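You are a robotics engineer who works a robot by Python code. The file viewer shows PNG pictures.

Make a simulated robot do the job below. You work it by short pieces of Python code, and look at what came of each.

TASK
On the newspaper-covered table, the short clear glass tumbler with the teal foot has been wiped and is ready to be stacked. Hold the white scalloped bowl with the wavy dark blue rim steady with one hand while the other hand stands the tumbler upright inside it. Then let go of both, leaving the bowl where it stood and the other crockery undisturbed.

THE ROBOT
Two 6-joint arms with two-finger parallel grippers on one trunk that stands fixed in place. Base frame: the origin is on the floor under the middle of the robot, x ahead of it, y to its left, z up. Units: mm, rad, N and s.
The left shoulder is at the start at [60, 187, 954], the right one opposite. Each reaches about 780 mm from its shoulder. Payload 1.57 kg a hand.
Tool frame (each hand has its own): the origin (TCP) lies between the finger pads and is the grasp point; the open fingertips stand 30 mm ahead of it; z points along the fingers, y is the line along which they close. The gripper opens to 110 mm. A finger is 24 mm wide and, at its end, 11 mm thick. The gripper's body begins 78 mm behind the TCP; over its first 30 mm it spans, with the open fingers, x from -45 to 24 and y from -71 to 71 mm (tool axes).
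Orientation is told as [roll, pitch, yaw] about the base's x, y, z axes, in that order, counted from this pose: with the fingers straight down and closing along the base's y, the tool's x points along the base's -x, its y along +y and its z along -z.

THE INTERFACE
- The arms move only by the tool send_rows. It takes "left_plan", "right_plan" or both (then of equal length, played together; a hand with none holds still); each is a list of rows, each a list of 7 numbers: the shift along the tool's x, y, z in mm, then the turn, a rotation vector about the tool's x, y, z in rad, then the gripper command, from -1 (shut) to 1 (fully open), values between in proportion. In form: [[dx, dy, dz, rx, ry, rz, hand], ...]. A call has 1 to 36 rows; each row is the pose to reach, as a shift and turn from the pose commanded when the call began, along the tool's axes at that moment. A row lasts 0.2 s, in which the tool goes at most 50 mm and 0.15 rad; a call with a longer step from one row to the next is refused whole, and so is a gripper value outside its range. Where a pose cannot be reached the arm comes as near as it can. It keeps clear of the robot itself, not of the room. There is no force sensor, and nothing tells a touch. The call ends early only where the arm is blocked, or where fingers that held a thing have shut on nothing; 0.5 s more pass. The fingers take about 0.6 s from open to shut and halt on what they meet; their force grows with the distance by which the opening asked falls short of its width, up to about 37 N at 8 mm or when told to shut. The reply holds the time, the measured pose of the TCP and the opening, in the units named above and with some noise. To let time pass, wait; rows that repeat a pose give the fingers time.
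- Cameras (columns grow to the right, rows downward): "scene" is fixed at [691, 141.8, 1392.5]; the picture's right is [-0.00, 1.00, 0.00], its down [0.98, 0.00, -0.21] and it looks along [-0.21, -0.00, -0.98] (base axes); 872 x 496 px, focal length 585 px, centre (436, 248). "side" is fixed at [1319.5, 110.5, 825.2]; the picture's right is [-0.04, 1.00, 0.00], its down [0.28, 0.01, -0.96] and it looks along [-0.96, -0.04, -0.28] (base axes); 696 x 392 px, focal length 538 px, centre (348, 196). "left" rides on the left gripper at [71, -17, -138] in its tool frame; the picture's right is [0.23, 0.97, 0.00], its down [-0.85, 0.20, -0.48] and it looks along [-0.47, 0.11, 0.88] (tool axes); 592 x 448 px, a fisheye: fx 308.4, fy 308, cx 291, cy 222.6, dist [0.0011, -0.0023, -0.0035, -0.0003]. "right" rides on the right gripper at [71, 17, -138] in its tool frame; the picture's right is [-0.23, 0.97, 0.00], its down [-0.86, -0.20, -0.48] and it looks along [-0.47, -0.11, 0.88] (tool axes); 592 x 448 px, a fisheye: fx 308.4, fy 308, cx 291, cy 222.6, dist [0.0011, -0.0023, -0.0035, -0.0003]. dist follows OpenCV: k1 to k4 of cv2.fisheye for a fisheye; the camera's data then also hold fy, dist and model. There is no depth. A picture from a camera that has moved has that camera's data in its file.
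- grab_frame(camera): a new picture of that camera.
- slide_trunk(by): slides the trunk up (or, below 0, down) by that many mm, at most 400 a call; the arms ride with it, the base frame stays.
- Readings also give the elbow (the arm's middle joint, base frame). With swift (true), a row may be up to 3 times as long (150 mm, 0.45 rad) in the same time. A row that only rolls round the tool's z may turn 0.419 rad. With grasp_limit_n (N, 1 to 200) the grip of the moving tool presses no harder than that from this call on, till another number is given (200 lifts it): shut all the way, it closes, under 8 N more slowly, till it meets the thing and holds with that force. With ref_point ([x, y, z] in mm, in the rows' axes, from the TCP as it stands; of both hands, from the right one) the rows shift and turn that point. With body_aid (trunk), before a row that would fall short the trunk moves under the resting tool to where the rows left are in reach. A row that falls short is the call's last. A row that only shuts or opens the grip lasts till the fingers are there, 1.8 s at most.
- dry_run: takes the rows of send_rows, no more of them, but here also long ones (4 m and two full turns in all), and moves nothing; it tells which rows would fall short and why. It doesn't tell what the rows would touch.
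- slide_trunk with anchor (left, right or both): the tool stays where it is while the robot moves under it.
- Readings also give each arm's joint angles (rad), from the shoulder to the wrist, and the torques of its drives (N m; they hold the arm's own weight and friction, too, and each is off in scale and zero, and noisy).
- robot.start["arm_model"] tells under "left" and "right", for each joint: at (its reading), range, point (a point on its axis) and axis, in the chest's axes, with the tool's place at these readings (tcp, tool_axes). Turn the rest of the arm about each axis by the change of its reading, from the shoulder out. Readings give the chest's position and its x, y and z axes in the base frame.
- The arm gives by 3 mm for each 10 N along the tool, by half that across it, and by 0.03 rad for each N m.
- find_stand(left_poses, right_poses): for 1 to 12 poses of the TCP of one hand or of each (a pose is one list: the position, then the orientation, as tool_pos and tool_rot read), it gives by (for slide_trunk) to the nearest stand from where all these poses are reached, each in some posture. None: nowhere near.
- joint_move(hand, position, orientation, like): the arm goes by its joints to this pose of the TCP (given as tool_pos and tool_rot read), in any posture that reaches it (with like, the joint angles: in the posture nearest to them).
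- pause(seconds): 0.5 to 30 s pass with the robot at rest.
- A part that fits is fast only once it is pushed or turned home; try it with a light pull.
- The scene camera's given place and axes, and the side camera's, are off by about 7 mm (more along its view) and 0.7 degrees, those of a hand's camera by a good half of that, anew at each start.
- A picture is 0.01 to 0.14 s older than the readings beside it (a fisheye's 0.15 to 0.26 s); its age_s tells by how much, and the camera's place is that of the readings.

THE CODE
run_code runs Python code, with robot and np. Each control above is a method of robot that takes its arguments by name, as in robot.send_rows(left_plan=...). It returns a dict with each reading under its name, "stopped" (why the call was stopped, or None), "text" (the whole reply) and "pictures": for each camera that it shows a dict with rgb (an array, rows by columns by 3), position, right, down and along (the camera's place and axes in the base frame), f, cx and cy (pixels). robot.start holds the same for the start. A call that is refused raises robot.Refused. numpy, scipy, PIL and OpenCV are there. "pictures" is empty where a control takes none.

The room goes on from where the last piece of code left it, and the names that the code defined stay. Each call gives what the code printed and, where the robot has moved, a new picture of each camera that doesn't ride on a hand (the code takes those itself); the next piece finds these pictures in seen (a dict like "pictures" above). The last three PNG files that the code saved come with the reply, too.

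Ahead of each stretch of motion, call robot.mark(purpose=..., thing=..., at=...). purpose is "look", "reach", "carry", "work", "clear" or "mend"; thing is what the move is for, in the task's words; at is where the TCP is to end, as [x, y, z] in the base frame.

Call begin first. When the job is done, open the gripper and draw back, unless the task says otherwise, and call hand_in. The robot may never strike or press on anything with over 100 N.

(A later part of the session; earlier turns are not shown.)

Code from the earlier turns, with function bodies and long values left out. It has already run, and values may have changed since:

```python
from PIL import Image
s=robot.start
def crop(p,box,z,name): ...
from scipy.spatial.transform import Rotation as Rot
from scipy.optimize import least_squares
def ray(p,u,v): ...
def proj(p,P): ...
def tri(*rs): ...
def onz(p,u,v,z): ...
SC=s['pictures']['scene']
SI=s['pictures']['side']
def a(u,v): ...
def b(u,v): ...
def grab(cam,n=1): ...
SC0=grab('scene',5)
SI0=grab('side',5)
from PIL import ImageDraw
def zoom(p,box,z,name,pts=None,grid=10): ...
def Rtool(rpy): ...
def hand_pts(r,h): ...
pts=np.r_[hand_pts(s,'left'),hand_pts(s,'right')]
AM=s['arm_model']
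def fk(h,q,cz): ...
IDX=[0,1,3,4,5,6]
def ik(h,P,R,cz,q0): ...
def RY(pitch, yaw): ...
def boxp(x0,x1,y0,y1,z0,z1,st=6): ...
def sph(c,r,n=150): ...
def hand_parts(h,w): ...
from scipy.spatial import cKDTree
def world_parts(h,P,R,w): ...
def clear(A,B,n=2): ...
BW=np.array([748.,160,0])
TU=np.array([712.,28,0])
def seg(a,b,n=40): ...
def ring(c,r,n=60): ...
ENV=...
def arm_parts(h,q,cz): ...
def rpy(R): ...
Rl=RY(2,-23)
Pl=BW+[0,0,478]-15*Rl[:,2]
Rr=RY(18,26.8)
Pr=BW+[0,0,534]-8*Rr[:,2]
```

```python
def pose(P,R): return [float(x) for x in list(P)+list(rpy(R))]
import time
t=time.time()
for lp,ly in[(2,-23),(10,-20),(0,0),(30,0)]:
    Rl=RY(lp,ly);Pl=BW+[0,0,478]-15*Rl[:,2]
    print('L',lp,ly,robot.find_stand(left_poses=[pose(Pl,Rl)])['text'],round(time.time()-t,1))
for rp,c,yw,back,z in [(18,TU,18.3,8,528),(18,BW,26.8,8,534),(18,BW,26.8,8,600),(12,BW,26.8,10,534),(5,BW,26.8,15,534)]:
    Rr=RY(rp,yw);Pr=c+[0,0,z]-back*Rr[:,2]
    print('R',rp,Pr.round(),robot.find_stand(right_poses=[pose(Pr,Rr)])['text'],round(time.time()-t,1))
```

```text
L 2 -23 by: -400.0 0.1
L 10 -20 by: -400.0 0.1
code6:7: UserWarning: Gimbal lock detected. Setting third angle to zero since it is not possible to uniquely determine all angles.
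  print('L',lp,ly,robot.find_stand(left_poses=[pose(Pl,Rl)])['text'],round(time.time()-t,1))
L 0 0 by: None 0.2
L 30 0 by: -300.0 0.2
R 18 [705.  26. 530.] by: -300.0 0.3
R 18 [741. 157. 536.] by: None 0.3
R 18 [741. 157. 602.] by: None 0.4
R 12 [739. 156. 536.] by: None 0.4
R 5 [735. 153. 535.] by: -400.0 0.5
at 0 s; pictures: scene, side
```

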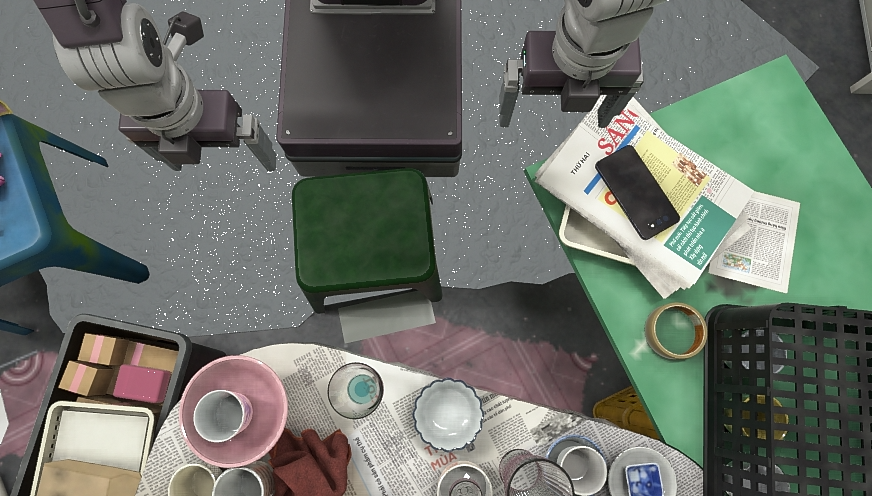

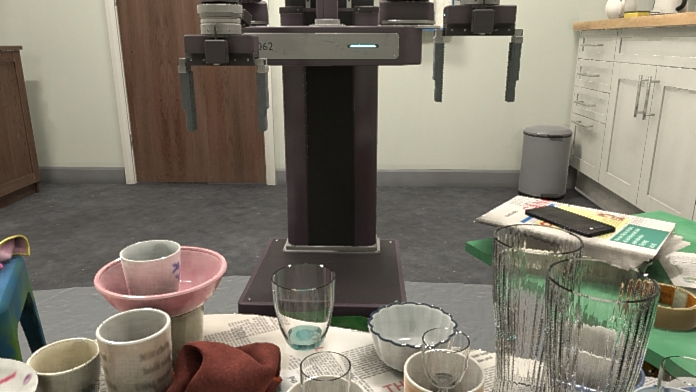

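```python
import warnings;warnings.filterwarnings('ignore')
CMD={h:(np.array(s[h+'_tool_pos']),Rtool([0,0,0])) for h in('left','right')}
def rows(h,L,ref=None):
    P0,R0=ref or CMD[h]
    return [[float(x) for x in list(R0.T@(P-P0))+list(Rot.from_matrix(R0.T@R).as_rotvec())+[g]] for P,R,g in L]
def at(c,pitch,yaw,back,z,g=1):
    R=RY(pitch,yaw);return (np.array([c[0],c[1],z])-back*R[:,2],R,g)
def up(L,dz): return [(P+[0,0,dz],R,g) for P,R,g in L]
for cz in (620,560):
  for rp,back in[(18,8),(15,12),(10,15)]:
    L=[at(TU,rp,18.3,80,528),at(TU,rp,18.3,back,528),at(TU,rp,18.3,back,600),at(BW,rp,26.8,back,600),at(BW,rp,26.8,back,534)]
    r=robot.dry_run(right_plan=rows('right',up(L,956-cz)));print(cz,rp,back,r['text'])
print(r.keys())
```

```text
620 18 8 right hand would fall short: row 1, 2, 3, 4 (row 1: the arm can't take that pose from this posture; short by 175.0 mm and 0.716 rad; another posture of the arm reaches the last pose; with body_aid the robot looks for a place from which the rows are in reach)
620 15 12 right hand would fall short: row 1, 2, 3, 4, 5 (row 1: the arm can't take that pose from this posture; short by 184.0 mm and 0.785 rad; another posture of the arm reaches the last pose; with body_aid the robot looks for a place from which the rows are in reach)
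620 10 15 right hand would fall short: row 1, 2 (row 1: the arm can't take that pose from this posture; short by 200.0 mm and 0.908 rad; another posture of the arm reaches the last pose; with body_aid the robot looks for a place from which the rows are in reach)
560 18 8 right hand would fall short: row 1, 2, 3, 4, 5 (row 1: the arm can't take that pose from this posture; short by 165.0 mm and 0.593 rad; another posture of the arm reaches the last pose; with body_aid the robot looks for a place from which the rows are in reach)
560 15 12 right hand would fall short: row 1, 2, 3, 4 (row 1: the arm can't take that pose from this posture; short by 183.0 mm and 0.698 rad; another posture of the arm reaches the last pose; with body_aid the robot looks for a place from which the rows are in reach)
560 10 15 right hand would fall short: row 1, 2, 3, 4, 5 (row 1: the arm can't take that pose from this posture; short by 204.0 mm and 0.838 rad; another posture of the arm reaches the last pose; with body_aid the robot looks for a place from which the rows are in reach)
dict_keys(['stopped', 'text', 'right hand would fall short', 'pictures'])
at 0 s; pictures: scene, side
```

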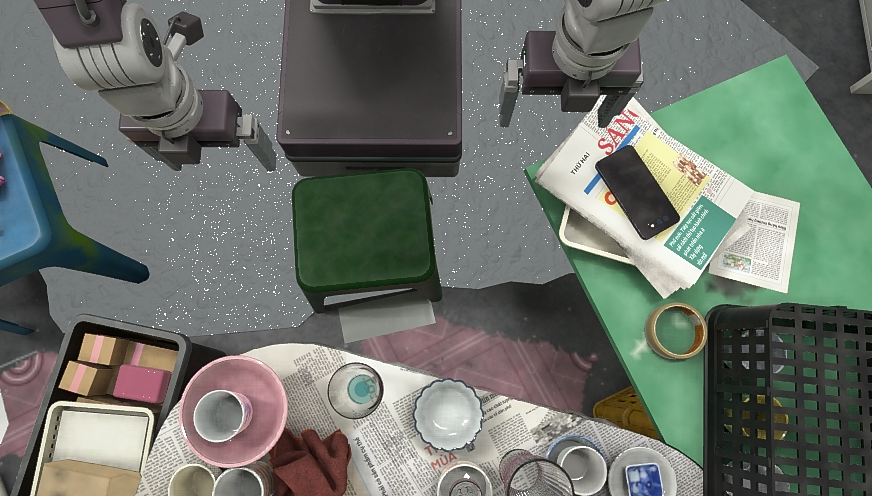

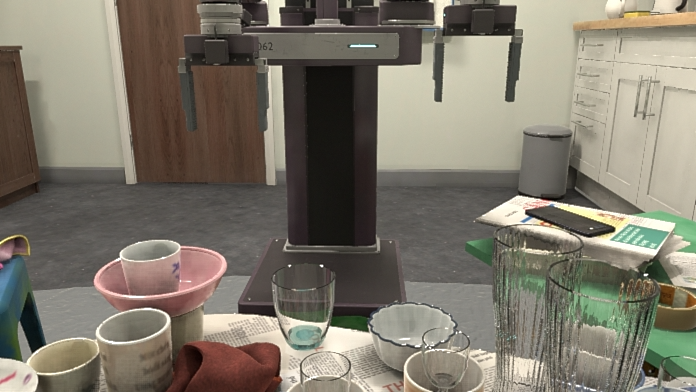

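```python
def jpath(h,q0,q1,cz,n,g=1,ease=False):
    out=[]
    for i in range(1,n+1):
        t=i/n
        if ease:t=t*t*(3-2*t)
        P,R,_=fk(h,np.array(q0)*(1-t)+np.array(q1)*t,cz);out.append((P,R,g))
    return out
def radial(c,pitch,back,z,g=1):
    yaw=np.degrees(np.arctan2(c[1]+187.3,c[0]-59.9));return at(c,pitch,yaw,back,z,g)
qr0=np.array(AM['right']['at']);ql0=np.array(AM['left']['at'])
for cz in (620,560):
  for rp,back in[(18,8),(15,12),(10,15),(5,15)]:
    dz=956-cz
    L=[radial(TU,rp,80,528),radial(TU,rp,back,528),radial(TU,rp,back,600)]+[radial(TU+(BW-TU)*t,rp,back,600) for t in np.linspace(.125,1,8)]+[radial(BW,rp,back,z) for z in(580,560,534)]
    L=up(L,dz)
    q1,e=ik('right',L[0][0],L[0][1],956,[-.3,.7,0,1.8,0,-.6,0])
    L=jpath('right',qr0,q1,956,15)[:-1]+L
    r=robot.dry_run(right_plan=rows('right',L));print(cz,rp,back,len(L),r['text'])
```

```text
620 18 8 28 every row is in reach
620 15 12 28 every row is in reach
620 10 15 28 every row is in reach
620 5 15 28 right hand would fall short: row 15, 16 (row 15: joint 5 at its end (1 is at the shoulder); short by 8.0 mm and 0.087 rad; another posture of the arm reaches the last pose; with body_aid the robot looks for a place from which the rows are in reach)
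560 18 8 28 right hand would fall short: row 25 (row 25: the arm is stretched; short by 7.0 mm and 0.0 rad; another posture of the arm reaches the last pose; with body_aid the robot looks for a place from which the rows are in reach)
560 15 12 28 every row is in reach
560 10 15 28 every row is in reach
560 5 15 28 every row is in reach
at 0 s; pictures: scene, side
```

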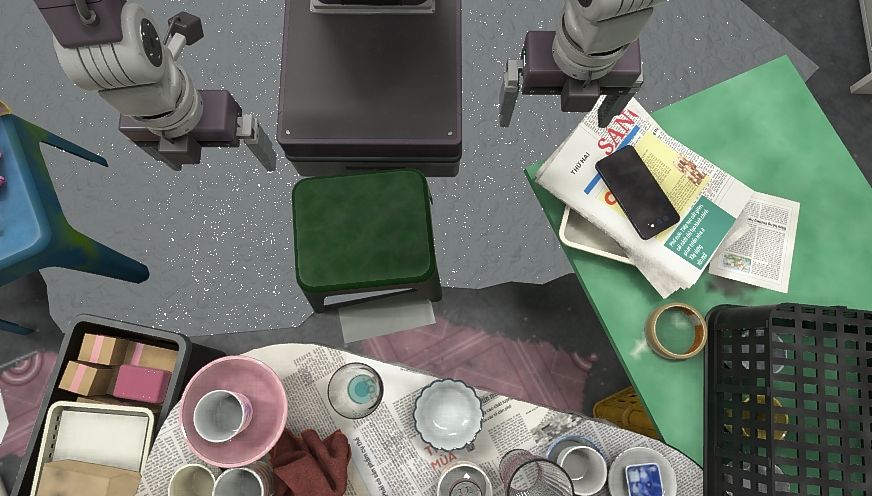

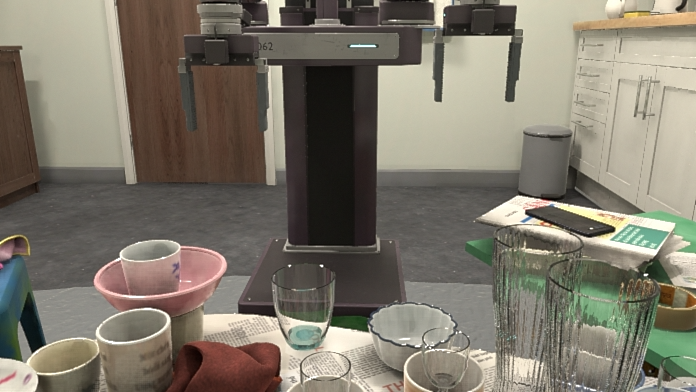

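```python
FLIP=np.diag([-1.,-1,1])
def fl(t): return (t[0],t[1]@FLIP,t[2])
G=lambda w: w/55-1
for cz in (630,):
 dz=956-cz
 for rp,back in[(10,12),(13,12)]:
  LR=[radial(TU,rp+8,75,528),radial(TU,rp,back,528),radial(TU,rp,back,595,G(77))]+[radial(TU+(BW-TU)*t,rp,back,595,G(77)) for t in np.linspace(.125,1,8)]+[radial(BW,rp,back,z,G(77)) for z in(580,560,545,534)]+[radial(BW,rp,back,530,G(94)),radial(BW,rp,back,570,G(94))]
  print('J5',[ik('right',P,R,cz,[-.4,1,0,1,0,-.3,0])[0][5].round(2) for P,R,g in LR])
  q1,e=ik('right',LR[0][0],LR[0][1],cz,[-.3,.7,0,1.8,0,-.6,0])
  RR=jpath('right',qr0,q1,956,18)[:-1]+up(LR,dz)
  for flip,lp,ly in[(0,0,-24),(0,0,-30),(1,0,-18),(1,4,-20),(1,4,-24),(1,8,-24)]:
    f=fl if flip else (lambda t:t)
    LL=[f(at(BW,lp+8,-18,70,484)),f(at(BW,lp,ly,15,478))]+[f(at(BW,lp,ly,15,478,G(98)))]*(len(LR)-2)
    q2,e=ik('left',LL[0][0],LL[0][1],cz,[.2,1.1,0,1.6,2.5,1,.3 if flip else -2.8])
    RL=jpath('left',ql0,q2,956,18)[:-1]+up(LL,dz)
    r=robot.dry_run(right_plan=rows('right',RR),left_plan=rows('left',RL))
    P,R,_=LR[-3]
    print(rp,back,'flip',flip,lp,ly,q2.round(2),clear(world_parts('right',P,R,92),world_parts('left',LL[1][0],LL[1][1],100),3),'\n   ',r['text'])
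```

```text
J5 [np.float64(-0.67), np.float64(-0.76), np.float64(-0.61), np.float64(-0.58), np.float64(-0.55), np.float64(-0.51), np.float64(-0.47), np.float64(-0.42), np.float64(-0.37), np.float64(-0.31), np.float64(-0.24), np.float64(-0.27), np.float64(-0.3), np.float64(-0.32), np.float64(-0.34), np.float64(-0.34), np.float64(-0.28)]
10 12 flip 0 0 -24 [ 0.17  1.05  0.    1.66  2.58  1.06 -2.92] [(12, 'f+', 'box'), (19, 'body', 'box'), (24, 'body', 'body')] 
    every row is in reach
10 12 flip 0 0 -30 [ 0.17  1.05  0.    1.66  2.58  1.06 -2.92] [(14, 'f+', 'box'), (24, 'body', 'body'), (29, 'body', 'box')] 
    every row is in reach
10 12 flip 1 0 -18 [0.17 1.05 0.   1.66 2.58 1.06 0.23] [(24, 'body', 'body'), (25, 'cam', 'body'), (28, 'cam', 'f+')] 
    every row is in reach
10 12 flip 1 4 -20 [0.17 0.99 0.   1.67 2.55 0.95 0.27] [(17, 'body', 'body'), (25, 'f+', 'body'), (27, 'f+', 'f-')] 
    every row is in reach
10 12 flip 1 4 -24 [0.17 0.99 0.   1.67 2.55 0.95 0.27] [(17, 'body', 'body'), (25, 'f+', 'body'), (26, 'f+', 'f-')] 
    every row is in reach
10 12 flip 1 8 -24 [0.16 0.94 0.   1.67 2.5  0.83 0.32] [(10, 'body', 'body'), (18, 'f+', 'body'), (23, 'body', 'f+')] 
    every row is in reach
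J5 [np.float64(-0.56), np.float64(-0.67), np.float64(-0.52), np.float64(-0.49), np.float64(-0.45), np.float64(-0.42), np.float64(-0.37), np.float64(-0.33), np.float64(-0.27), np.float64(-0.21), np.float64(-0.14), np.float64(-0.17), np.float64(-0.21), np.float64(-0.23), np.float64(-0.25), np.float64(-0.25), np.float64(-0.19)]
13 12 flip 0 0 -24 [ 0.17  1.05  0.    1.66  2.58  1.06 -2.92] [(15, 'f+', 'box'), (20, 'body', 'box'), (28, 'f+', 'f+')] 
    every row is in reach
13 12 flip 0 0 -30 [ 0.17  1.05  0.    1.66  2.58  1.06 -2.92] [(17, 'f+', 'box'), (29, 'body', 'body'), (29, 'f+', 'f+')] 
    every row is in reach
13 12 flip 1 0 -18 [0.17 1.05 0.   1.66 2.58 1.06 0.23] [(26, 'cam', 'body'), (28, 'f+', 'f-'), (29, 'body', 'body')] 
    every row is in reach
13 12 flip 1 4 -20 [0.17 0.99 0.   1.67 2.55 0.95 0.27] [(22, 'body', 'body'), (26, 'f+', 'f-'), (28, 'f+', 'body')] 
    every row is in reach
13 12 flip 1 4 -24 [0.17 0.99 0.   1.67 2.55 0.95 0.27] [(22, 'body', 'body'), (26, 'f+', 'f-'), (28, 'f+', 'body')] 
    every row is in reach
13 12 flip 1 8 -24 [0.16 0.94 0.   1.67 2.5  0.83 0.32] [(14, 'body', 'body'), (21, 'f+', 'body'), (23, 'f+', 'f-')] 
    every row is in reach
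at 0 s; pictures: scene, side
```

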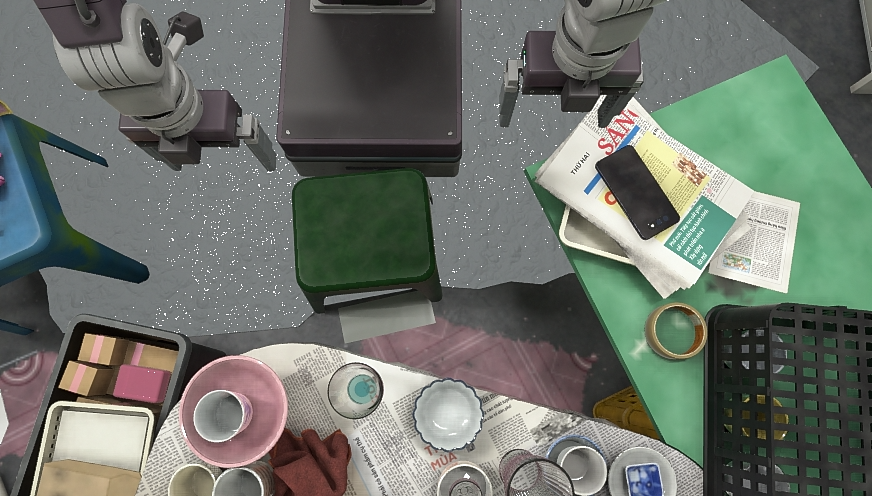

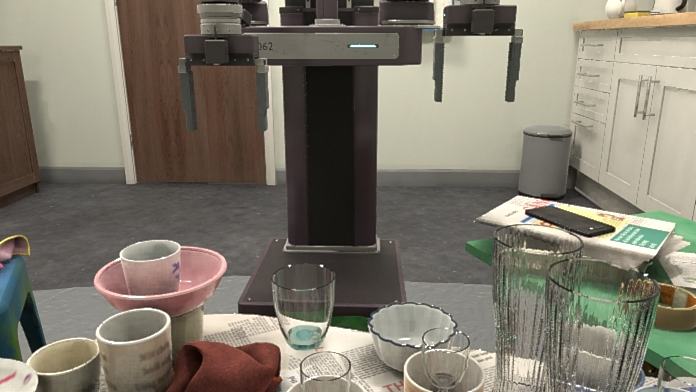

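```python
for h in('left','right'): print(ik(h,CMD[h][0],CMD[h][1],632,AM[h]['at']))
PL=fl(at(BW,12,-14,85,492)); PR=radial(TU,18,85,528)
robot.mark(purpose='reach',thing='white scalloped bowl (left hand) and glass tumbler with the teal foot (right hand)',at=[float(x) for x in PL[0].round()])
r=robot.slide_trunk(by=-324,anchor='both');print(r['text'])
```

```text
(array([ 2.97643390e-01,  2.14912458e-01,  0.00000000e+00,  1.12097864e+00,
        1.13422502e-05,  1.80629917e+00, -2.97671080e-01]), np.float64(0.0048576216732703695))
(array([-1.43407514e-01,  2.98741367e-01,  0.00000000e+00,  1.19191013e+00,
       -9.82411993e-05,  1.65164511e+00,  1.43469642e-01]), np.float64(0.003882228786664245))
time: 5.3
left_tool_pos: [375.4, 284.2, 751.0]
left_tool_rot: [0.001, 0.002, 0.001]
left_gripper_width: 110.1
left_joint angles: [0.297, 0.215, 0.0, 1.129, -0.002, 1.798, -0.297]
left_joint torques: [-0.57, -5.12, 0.4, -5.02, 0.0, 0.01, -0.03]
left_elbow: [151.4, 214.1, 904.2]
right_tool_pos: [418.9, -133.4, 707.1]
right_tool_rot: [0.0, 0.0, 0.0]
right_gripper_width: 109.7
right_joint angles: [-0.148, 0.293, 0.0, 1.201, 0.0, 1.648, 0.148]
right_joint torques: [-0.03, -8.3, 0.75, -4.71, -0.2, -0.08, 0.03]
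right_elbow: [172.6, -170.1, 896.2]
trunk travel left (down, up): [-158.0, 832.0]
chest position: [-0.9, -0.0, 632.9]
chest axes: [[1.0, 0.0, -0.0004], [0.0, 1.0, -0.0002], [0.0004, 0.0002, 1.0]]
at 5 s; pictures: scene, side
```

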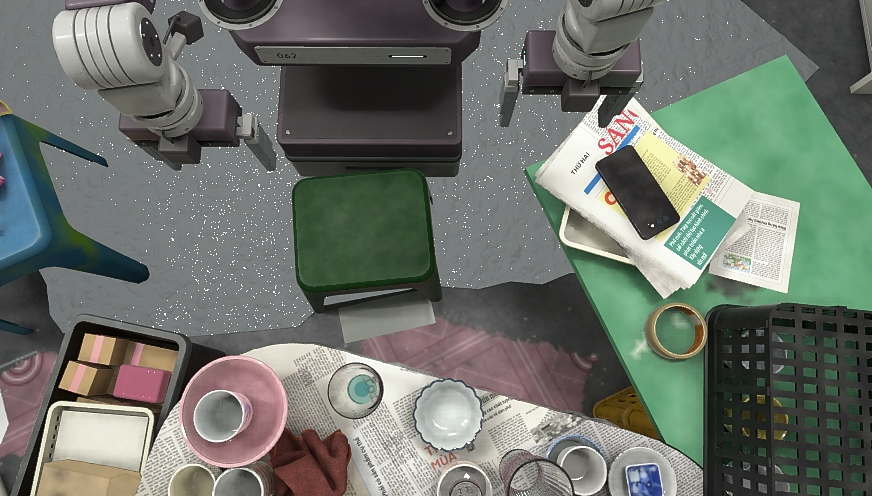

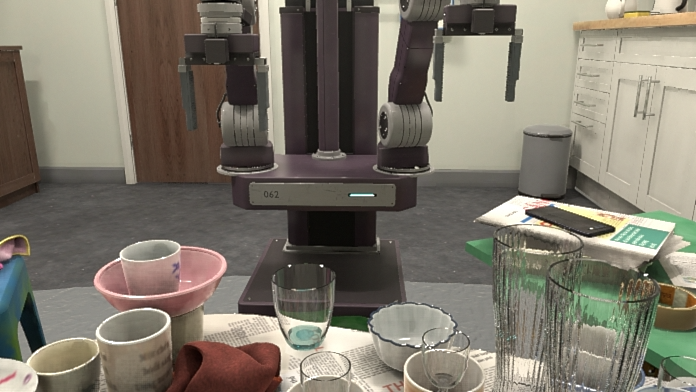

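```python
CZ=632.5
g=robot.grab_frame(camera='side');print(g.keys(),g['text'])
CMD={'left':(np.array([375.4,284.2,750.7]),Rtool([0,0,0])),'right':(np.array([418.9,-134.2,705.5]),Rtool([0,0,0]))}
def Rz(a): return Rot.from_rotvec([0,0,a]).as_matrix()
def ease(n,k=0.22):
    t=np.linspace(0,1,2001);v=np.minimum(1,np.minimum(t,1-t)/k);c=np.cumsum(v);c/=c[-1]
    return np.interp(np.arange(1,n+1)/n,t,c)
def steps(h,L):
    Q=[CMD[h]]+[(P,R) for P,R,g in L]
    return max(np.linalg.norm(b[0]-a[0]) for a,b in zip(Q,Q[1:])).round(1),round(max(Rot.from_matrix(a[1].T@b[1]).magnitude() for a,b in zip(Q,Q[1:])),3)
N=32
RL=[];RR=[]
for t in ease(N,.18):
    P=CMD['left'][0]*(1-t)+PL[0]*t
    RL.append((P,RY(90-78*t,-14*np.sin(t*np.pi/2))@Rz(-np.pi*t),1))
    P=CMD['right'][0]*(1-t)+PR[0]*t
    yaw=np.arctan2(P[1]+187.3,P[0]-59.9)
    RR.append((P,RY(90-72*t,np.degrees(yaw))@Rz(0.147*(1-t)),1))
print(steps('left',RL),steps('right',RR))
ql=np.array(r['left_joint angles']);qr=np.array(r['right_joint angles'])
for i,(l,rr) in enumerate(zip(RL,RR)):
    ql,e=ik('left',l[0],l[1],CZ,ql);qr,e2=ik('right',rr[0],rr[1],CZ,qr)
    if i%2: print(i,ql.round(2),round(e),qr.round(2),round(e2),clear({**world_parts('left',l[0],l[1],110),**arm_parts('left',ql,CZ)},ENV,1),clear(world_parts('right',rr[0],rr[1],110),ENV,1))
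print(clear(world_parts('left',l[0],l[1],110),world_parts('right',rr[0],rr[1],110)))
print(robot.dry_run(left_plan=rows('left',RL),right_plan=rows('right',RR))['text'])
```

```text
dict_keys(['stopped', 'text', 'taken', 'pictures']) taken
(np.float64(15.0), 0.129) (np.float64(11.3), 0.05)
1 [ 0.29  0.21  0.    1.15  0.01  1.77 -0.26] 0 [-0.15  0.29  0.    1.21 -0.    1.63  0.15] 0 [(199, 'f+', 'news')] [(259, 'f-', 'pink')]
3 [ 0.28  0.18  0.    1.22  0.02  1.67 -0.13] 0 [-0.16  0.27  0.    1.26 -0.    1.54  0.14] 0 [(189, 'f+', 'news')] [(246, 'f-', 'pink')]
5 [0.27 0.15 0.   1.34 0.05 1.5  0.06] 0 [-0.18  0.25  0.    1.34 -0.    1.4   0.13] 0 [(170, 'f+', 'news')] [(225, 'f-', 'pink')]
7 [0.26 0.12 0.   1.47 0.09 1.3  0.27] 0 [-0.2   0.23  0.    1.44 -0.    1.23  0.12] 0 [(145, 'f+', 'news')] [(201, 'f-', 'pink')]
9 [0.25 0.11 0.   1.6  0.14 1.09 0.46] 0 [-0.21  0.21  0.    1.53 -0.    1.06  0.11] 0 [(123, 'f+', 'news')] [(177, 'f-', 'pink')]
11 [0.24 0.11 0.   1.71 0.21 0.89 0.63] 0 [-0.23  0.21  0.    1.62 -0.    0.88  0.1 ] 0 [(105, 'f+', 'news')] [(153, 'f-', 'pink')]
13 [0.23 0.13 0.   1.8  0.33 0.69 0.75] 0 [-0.24  0.21  0.    1.7  -0.    0.7   0.08] 0 [(95, 'f+', 'news')] [(130, 'f-', 'pink')]
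15 [0.22 0.17 0.   1.89 0.53 0.5  0.78] 0 [-0.25  0.23  0.    1.77 -0.    0.51  0.07] 0 [(103, 'f+', 'news')] [(108, 'f-', 'pink')]
17 [0.22 0.23 0.   1.95 0.94 0.36 0.6 ] 0 [-0.27  0.26  0.    1.84 -0.    0.32  0.06] 0 [(119, 'f+', 'news')] [(88, 'f-', 'pink')]
19 [0.21 0.32 0.   2.   1.62 0.32 0.16] 0 [-0.28  0.31  0.    1.89 -0.    0.13  0.05] 0 [(126, 'body', 'news')] [(69, 'f-', 'pink')]
21 [ 0.2   0.42  0.    2.01  2.16  0.42 -0.15] 0 [-0.29  0.38  0.    1.92 -0.   -0.07  0.04] 0 [(116, 'box', 'news')] [(52, 'f-', 'pink')]
23 [ 0.18  0.55  0.    2.    2.43  0.58 -0.19] 0 [-0.3   0.45  0.    1.93 -0.   -0.26  0.03] 0 [(100, 'f+', 'edge')] [(38, 'f-', 'pink')]
25 [ 0.17  0.69  0.    1.95  2.57  0.75 -0.09] 0 [-0.31  0.55  0.    1.93 -0.   -0.44  0.02] 0 [(68, 'f+', 'edge')] [(27, 'f-', 'pink')]
27 [0.15 0.82 0.   1.88 2.65 0.89 0.05] 0 [-0.31  0.64  0.    1.9  -0.   -0.59  0.01] 0 [(47, 'f+', 'edge')] [(22, 'f-', 'pink')]
29 [0.14 0.9  0.   1.82 2.68 0.96 0.15] 0 [-0.32  0.7   0.    1.87 -0.   -0.67  0.  ] 0 [(40, 'f+', 'edge')] [(21, 'f-', 'pink')]
31 [0.13 0.92 0.   1.8  2.69 0.98 0.18] 0 [-0.32  0.72  0.    1.86 -0.   -0.7   0.  ] 0 [(39, 'f+', 'edge')] [(21, 'f-', 'pink')]
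[(39, 'f+', 'f+'), (78, 'body', 'f+')]
every row is in reach
at 5 s; pictures: scene, side
```

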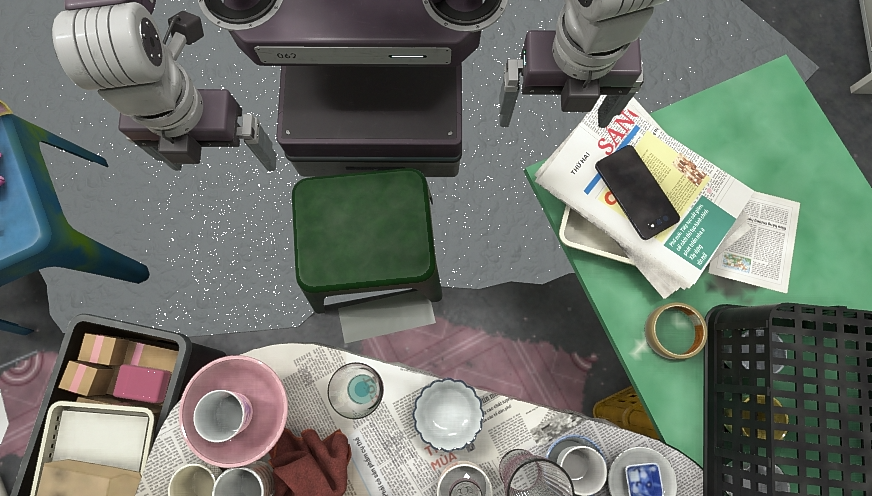

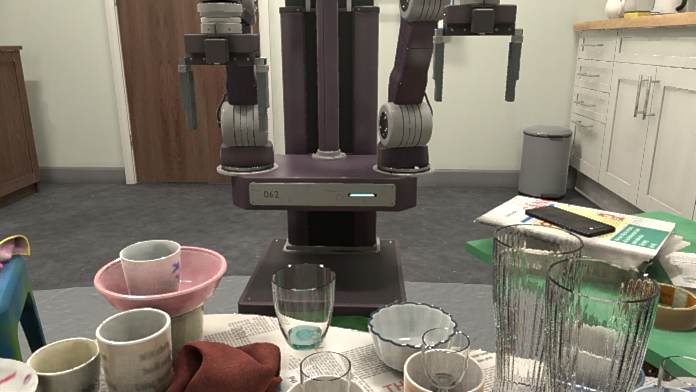

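```python
RR=[(P,R,G(100)) for P,R,g in RR]
ok=True
for d in(-.008,.008):
    T=[(P,Rz(d)@R,g) for P,R,g in RR]
    t=robot.dry_run(right_plan=rows('right',T))['text'];print(d,t);ok&=t.startswith('every')
def go(left=None,right=None,**kw):
    a={}
    if left:a['left_plan']=rows('left',left)
    if right:a['right_plan']=rows('right',right)
    r=robot.send_rows(**a,**kw);print(r['text'])
    for h,L in(('left',left),('right',right)):
        if L:
            CMD[h]=(L[-1][0],L[-1][1])
        print(h,'err',(np.array(r[h+'_tool_pos'])-CMD[h][0]).round(1),Rot.from_matrix(Rtool(r[h+'_tool_rot'])@CMD[h][1].T).as_rotvec().round(3))
    return r
if ok:
    r=go(RL,RR)
    r1=r;L1=grab('left',3);R1=grab('right',3);SC1=grab('scene',3);SI1=grab('side',3)
    zoom(L1,(0,0,592,448),2,'left.png',grid=20);zoom(R1,(0,0,592,448),2,'right.png',grid=20)
```

```text
-0.008 every row is in reach
0.008 every row is in reach
time: 12.1
left_tool_pos: [668.7, 182.6, 509.3]
left_tool_rot: [0.007, 1.356, 2.906]
left_gripper_width: 110.1
left_joint angles: [0.134, 0.93, 0.0, 1.794, 2.69, 0.974, 0.183]
left_joint torques: [-0.38, -8.6, 0.41, -4.66, 0.15, 1.27, -0.02]
left_elbow: [305.5, 222.5, 774.2]
right_tool_pos: [635.3, 3.6, 552.3]
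right_tool_rot: [-0.005, -1.256, 0.32]
right_gripper_width: 100.0
right_joint angles: [-0.323, 0.723, 0.0, 1.869, 0.012, -0.709, -0.009]
right_joint torques: [-0.18, -12.04, 0.75, -4.87, -0.19, -1.27, 0.02]
right_elbow: [264.0, -118.8, 824.2]
left joints allow a turn about the tool's z of: [3.142, -2.793]
right joints allow a turn about the tool's z of: [2.967, -2.967]
trunk travel left (down, up): [-158.0, 832.0]
chest position: [-0.6, 0.1, 633.0]
chest axes: [[1.0, 0.0, -0.001], [0.0, 1.0, -0.0003], [0.001, 0.0003, 1.0]]
left err [ 1.4  2.5 -0.4] [-0.     0.006  0.002]
right err [ 0.1  0.9 -2. ] [-0.002  0.    -0.004]
at 12 s; pictures: scene, side, left.png, right.png
```

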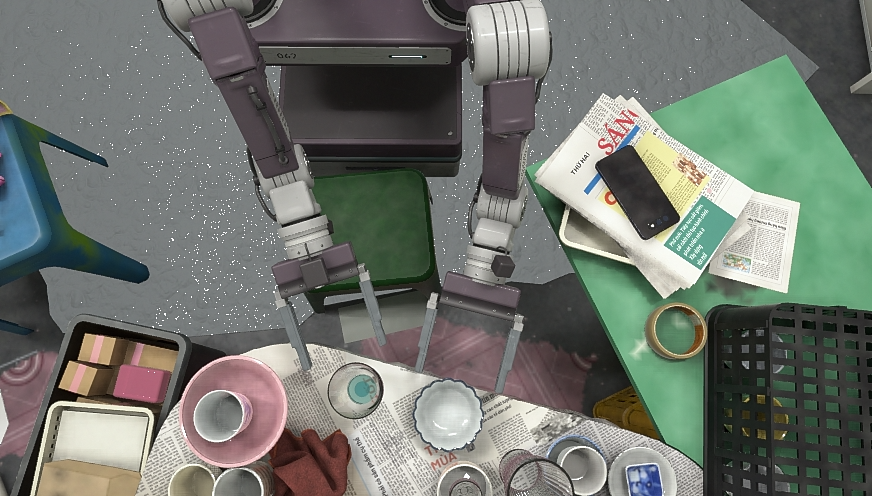

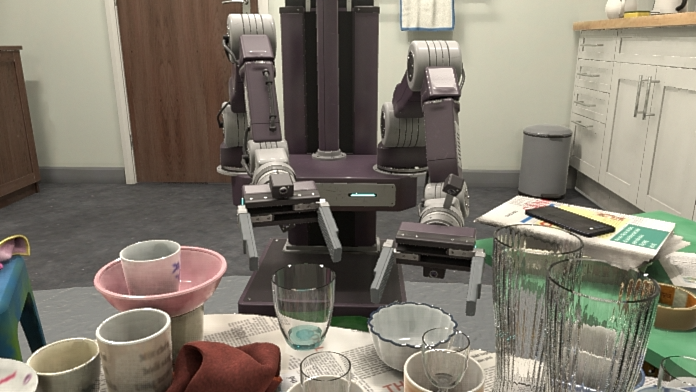

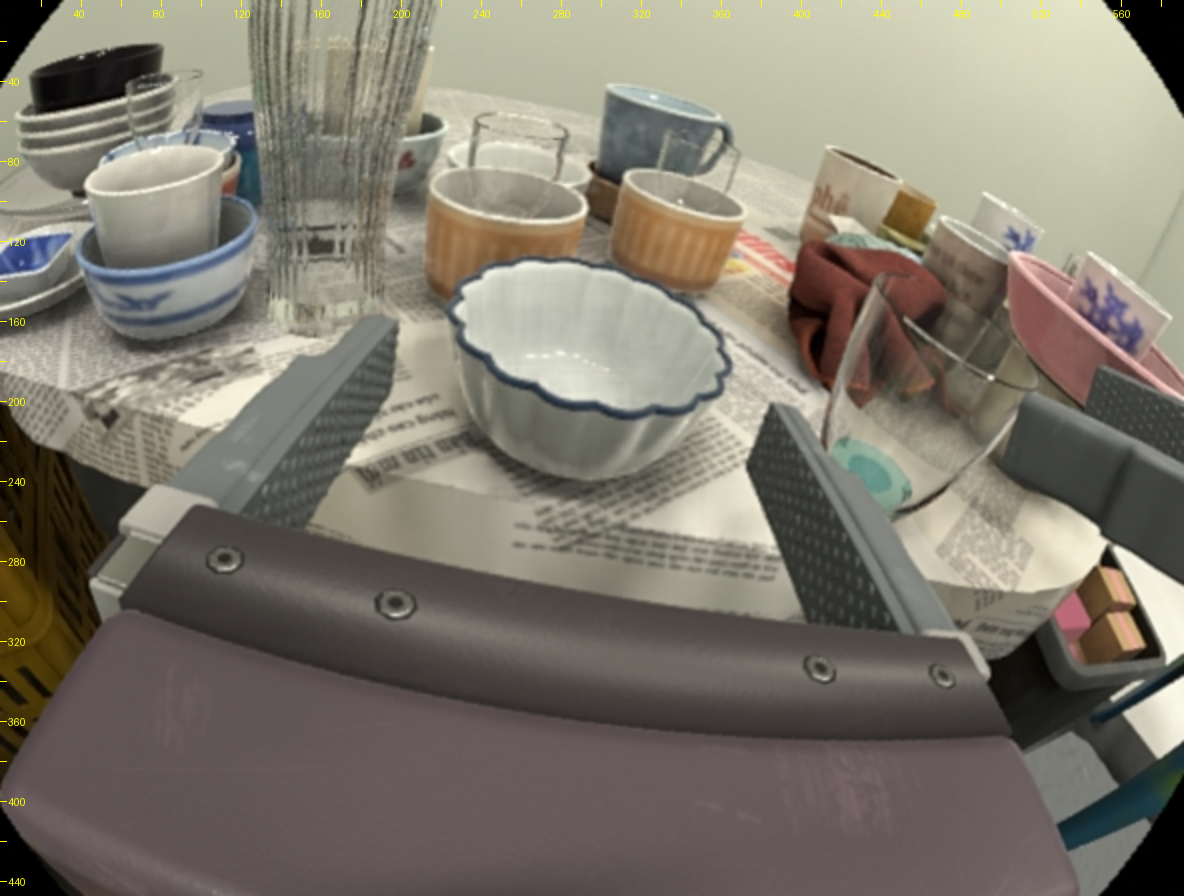

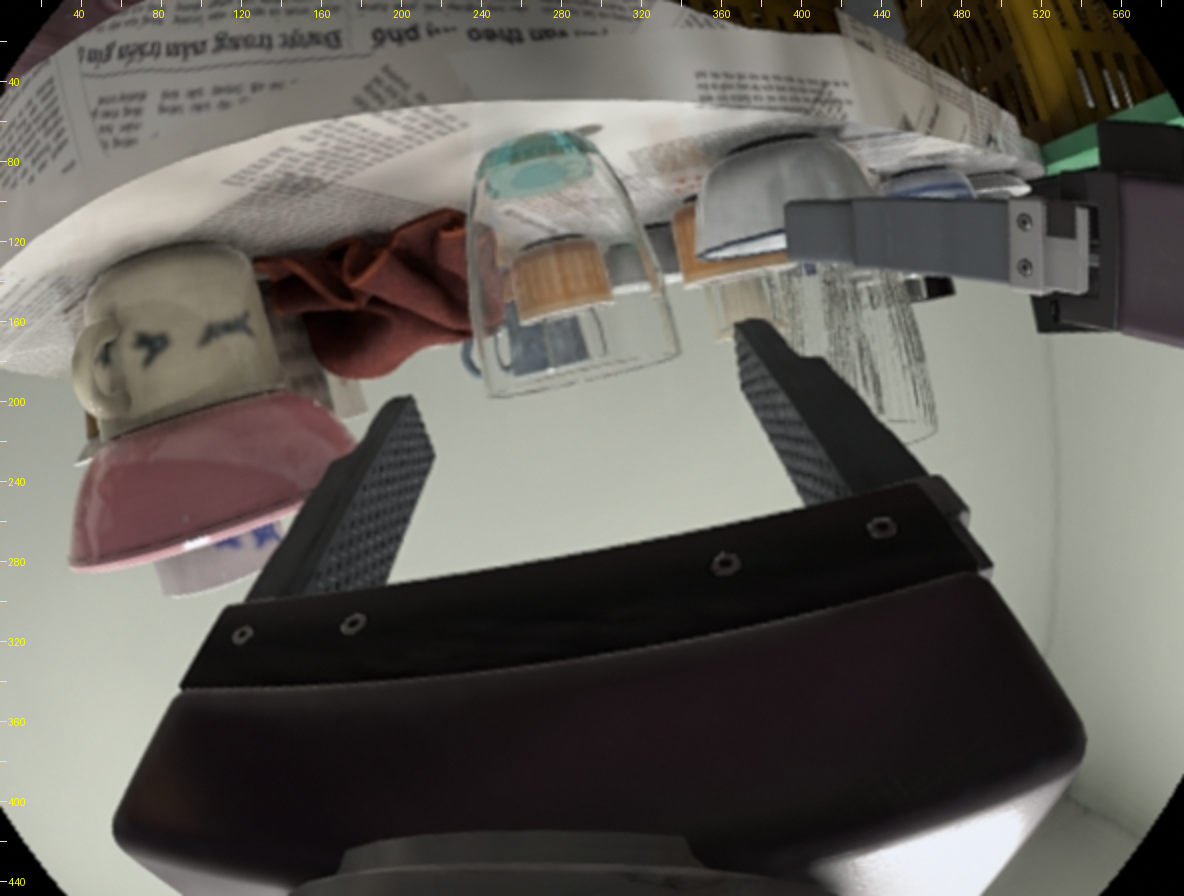

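```python
pts=np.r_[hand_pts(r1,'left')[:8],hand_pts(r1,'right')[:8],ring([748,161.3,502.3],52.5,24),ring([712,29.4,545],39.5,24),ring([712,29,453],21,12)]
zoom(SC1,(280,320,520,460),6,'a.png',proj(SC1,pts))
zoom(SI1,(230,235,490,385),6,'b.png',proj(SI1,pts))
i1=zoom(L1,(170,110,530,270),4,'/tmp/c1.png',proj(L1,pts));i2=zoom(R1,(170,40,530,240),4,'/tmp/c2.png',proj(R1,pts))
Image.fromarray(np.vstack([np.array(i1),np.array(i2)])).save('c.png')
```

```text
at 12 s; pictures: c1.png, c2.png, c.png
```

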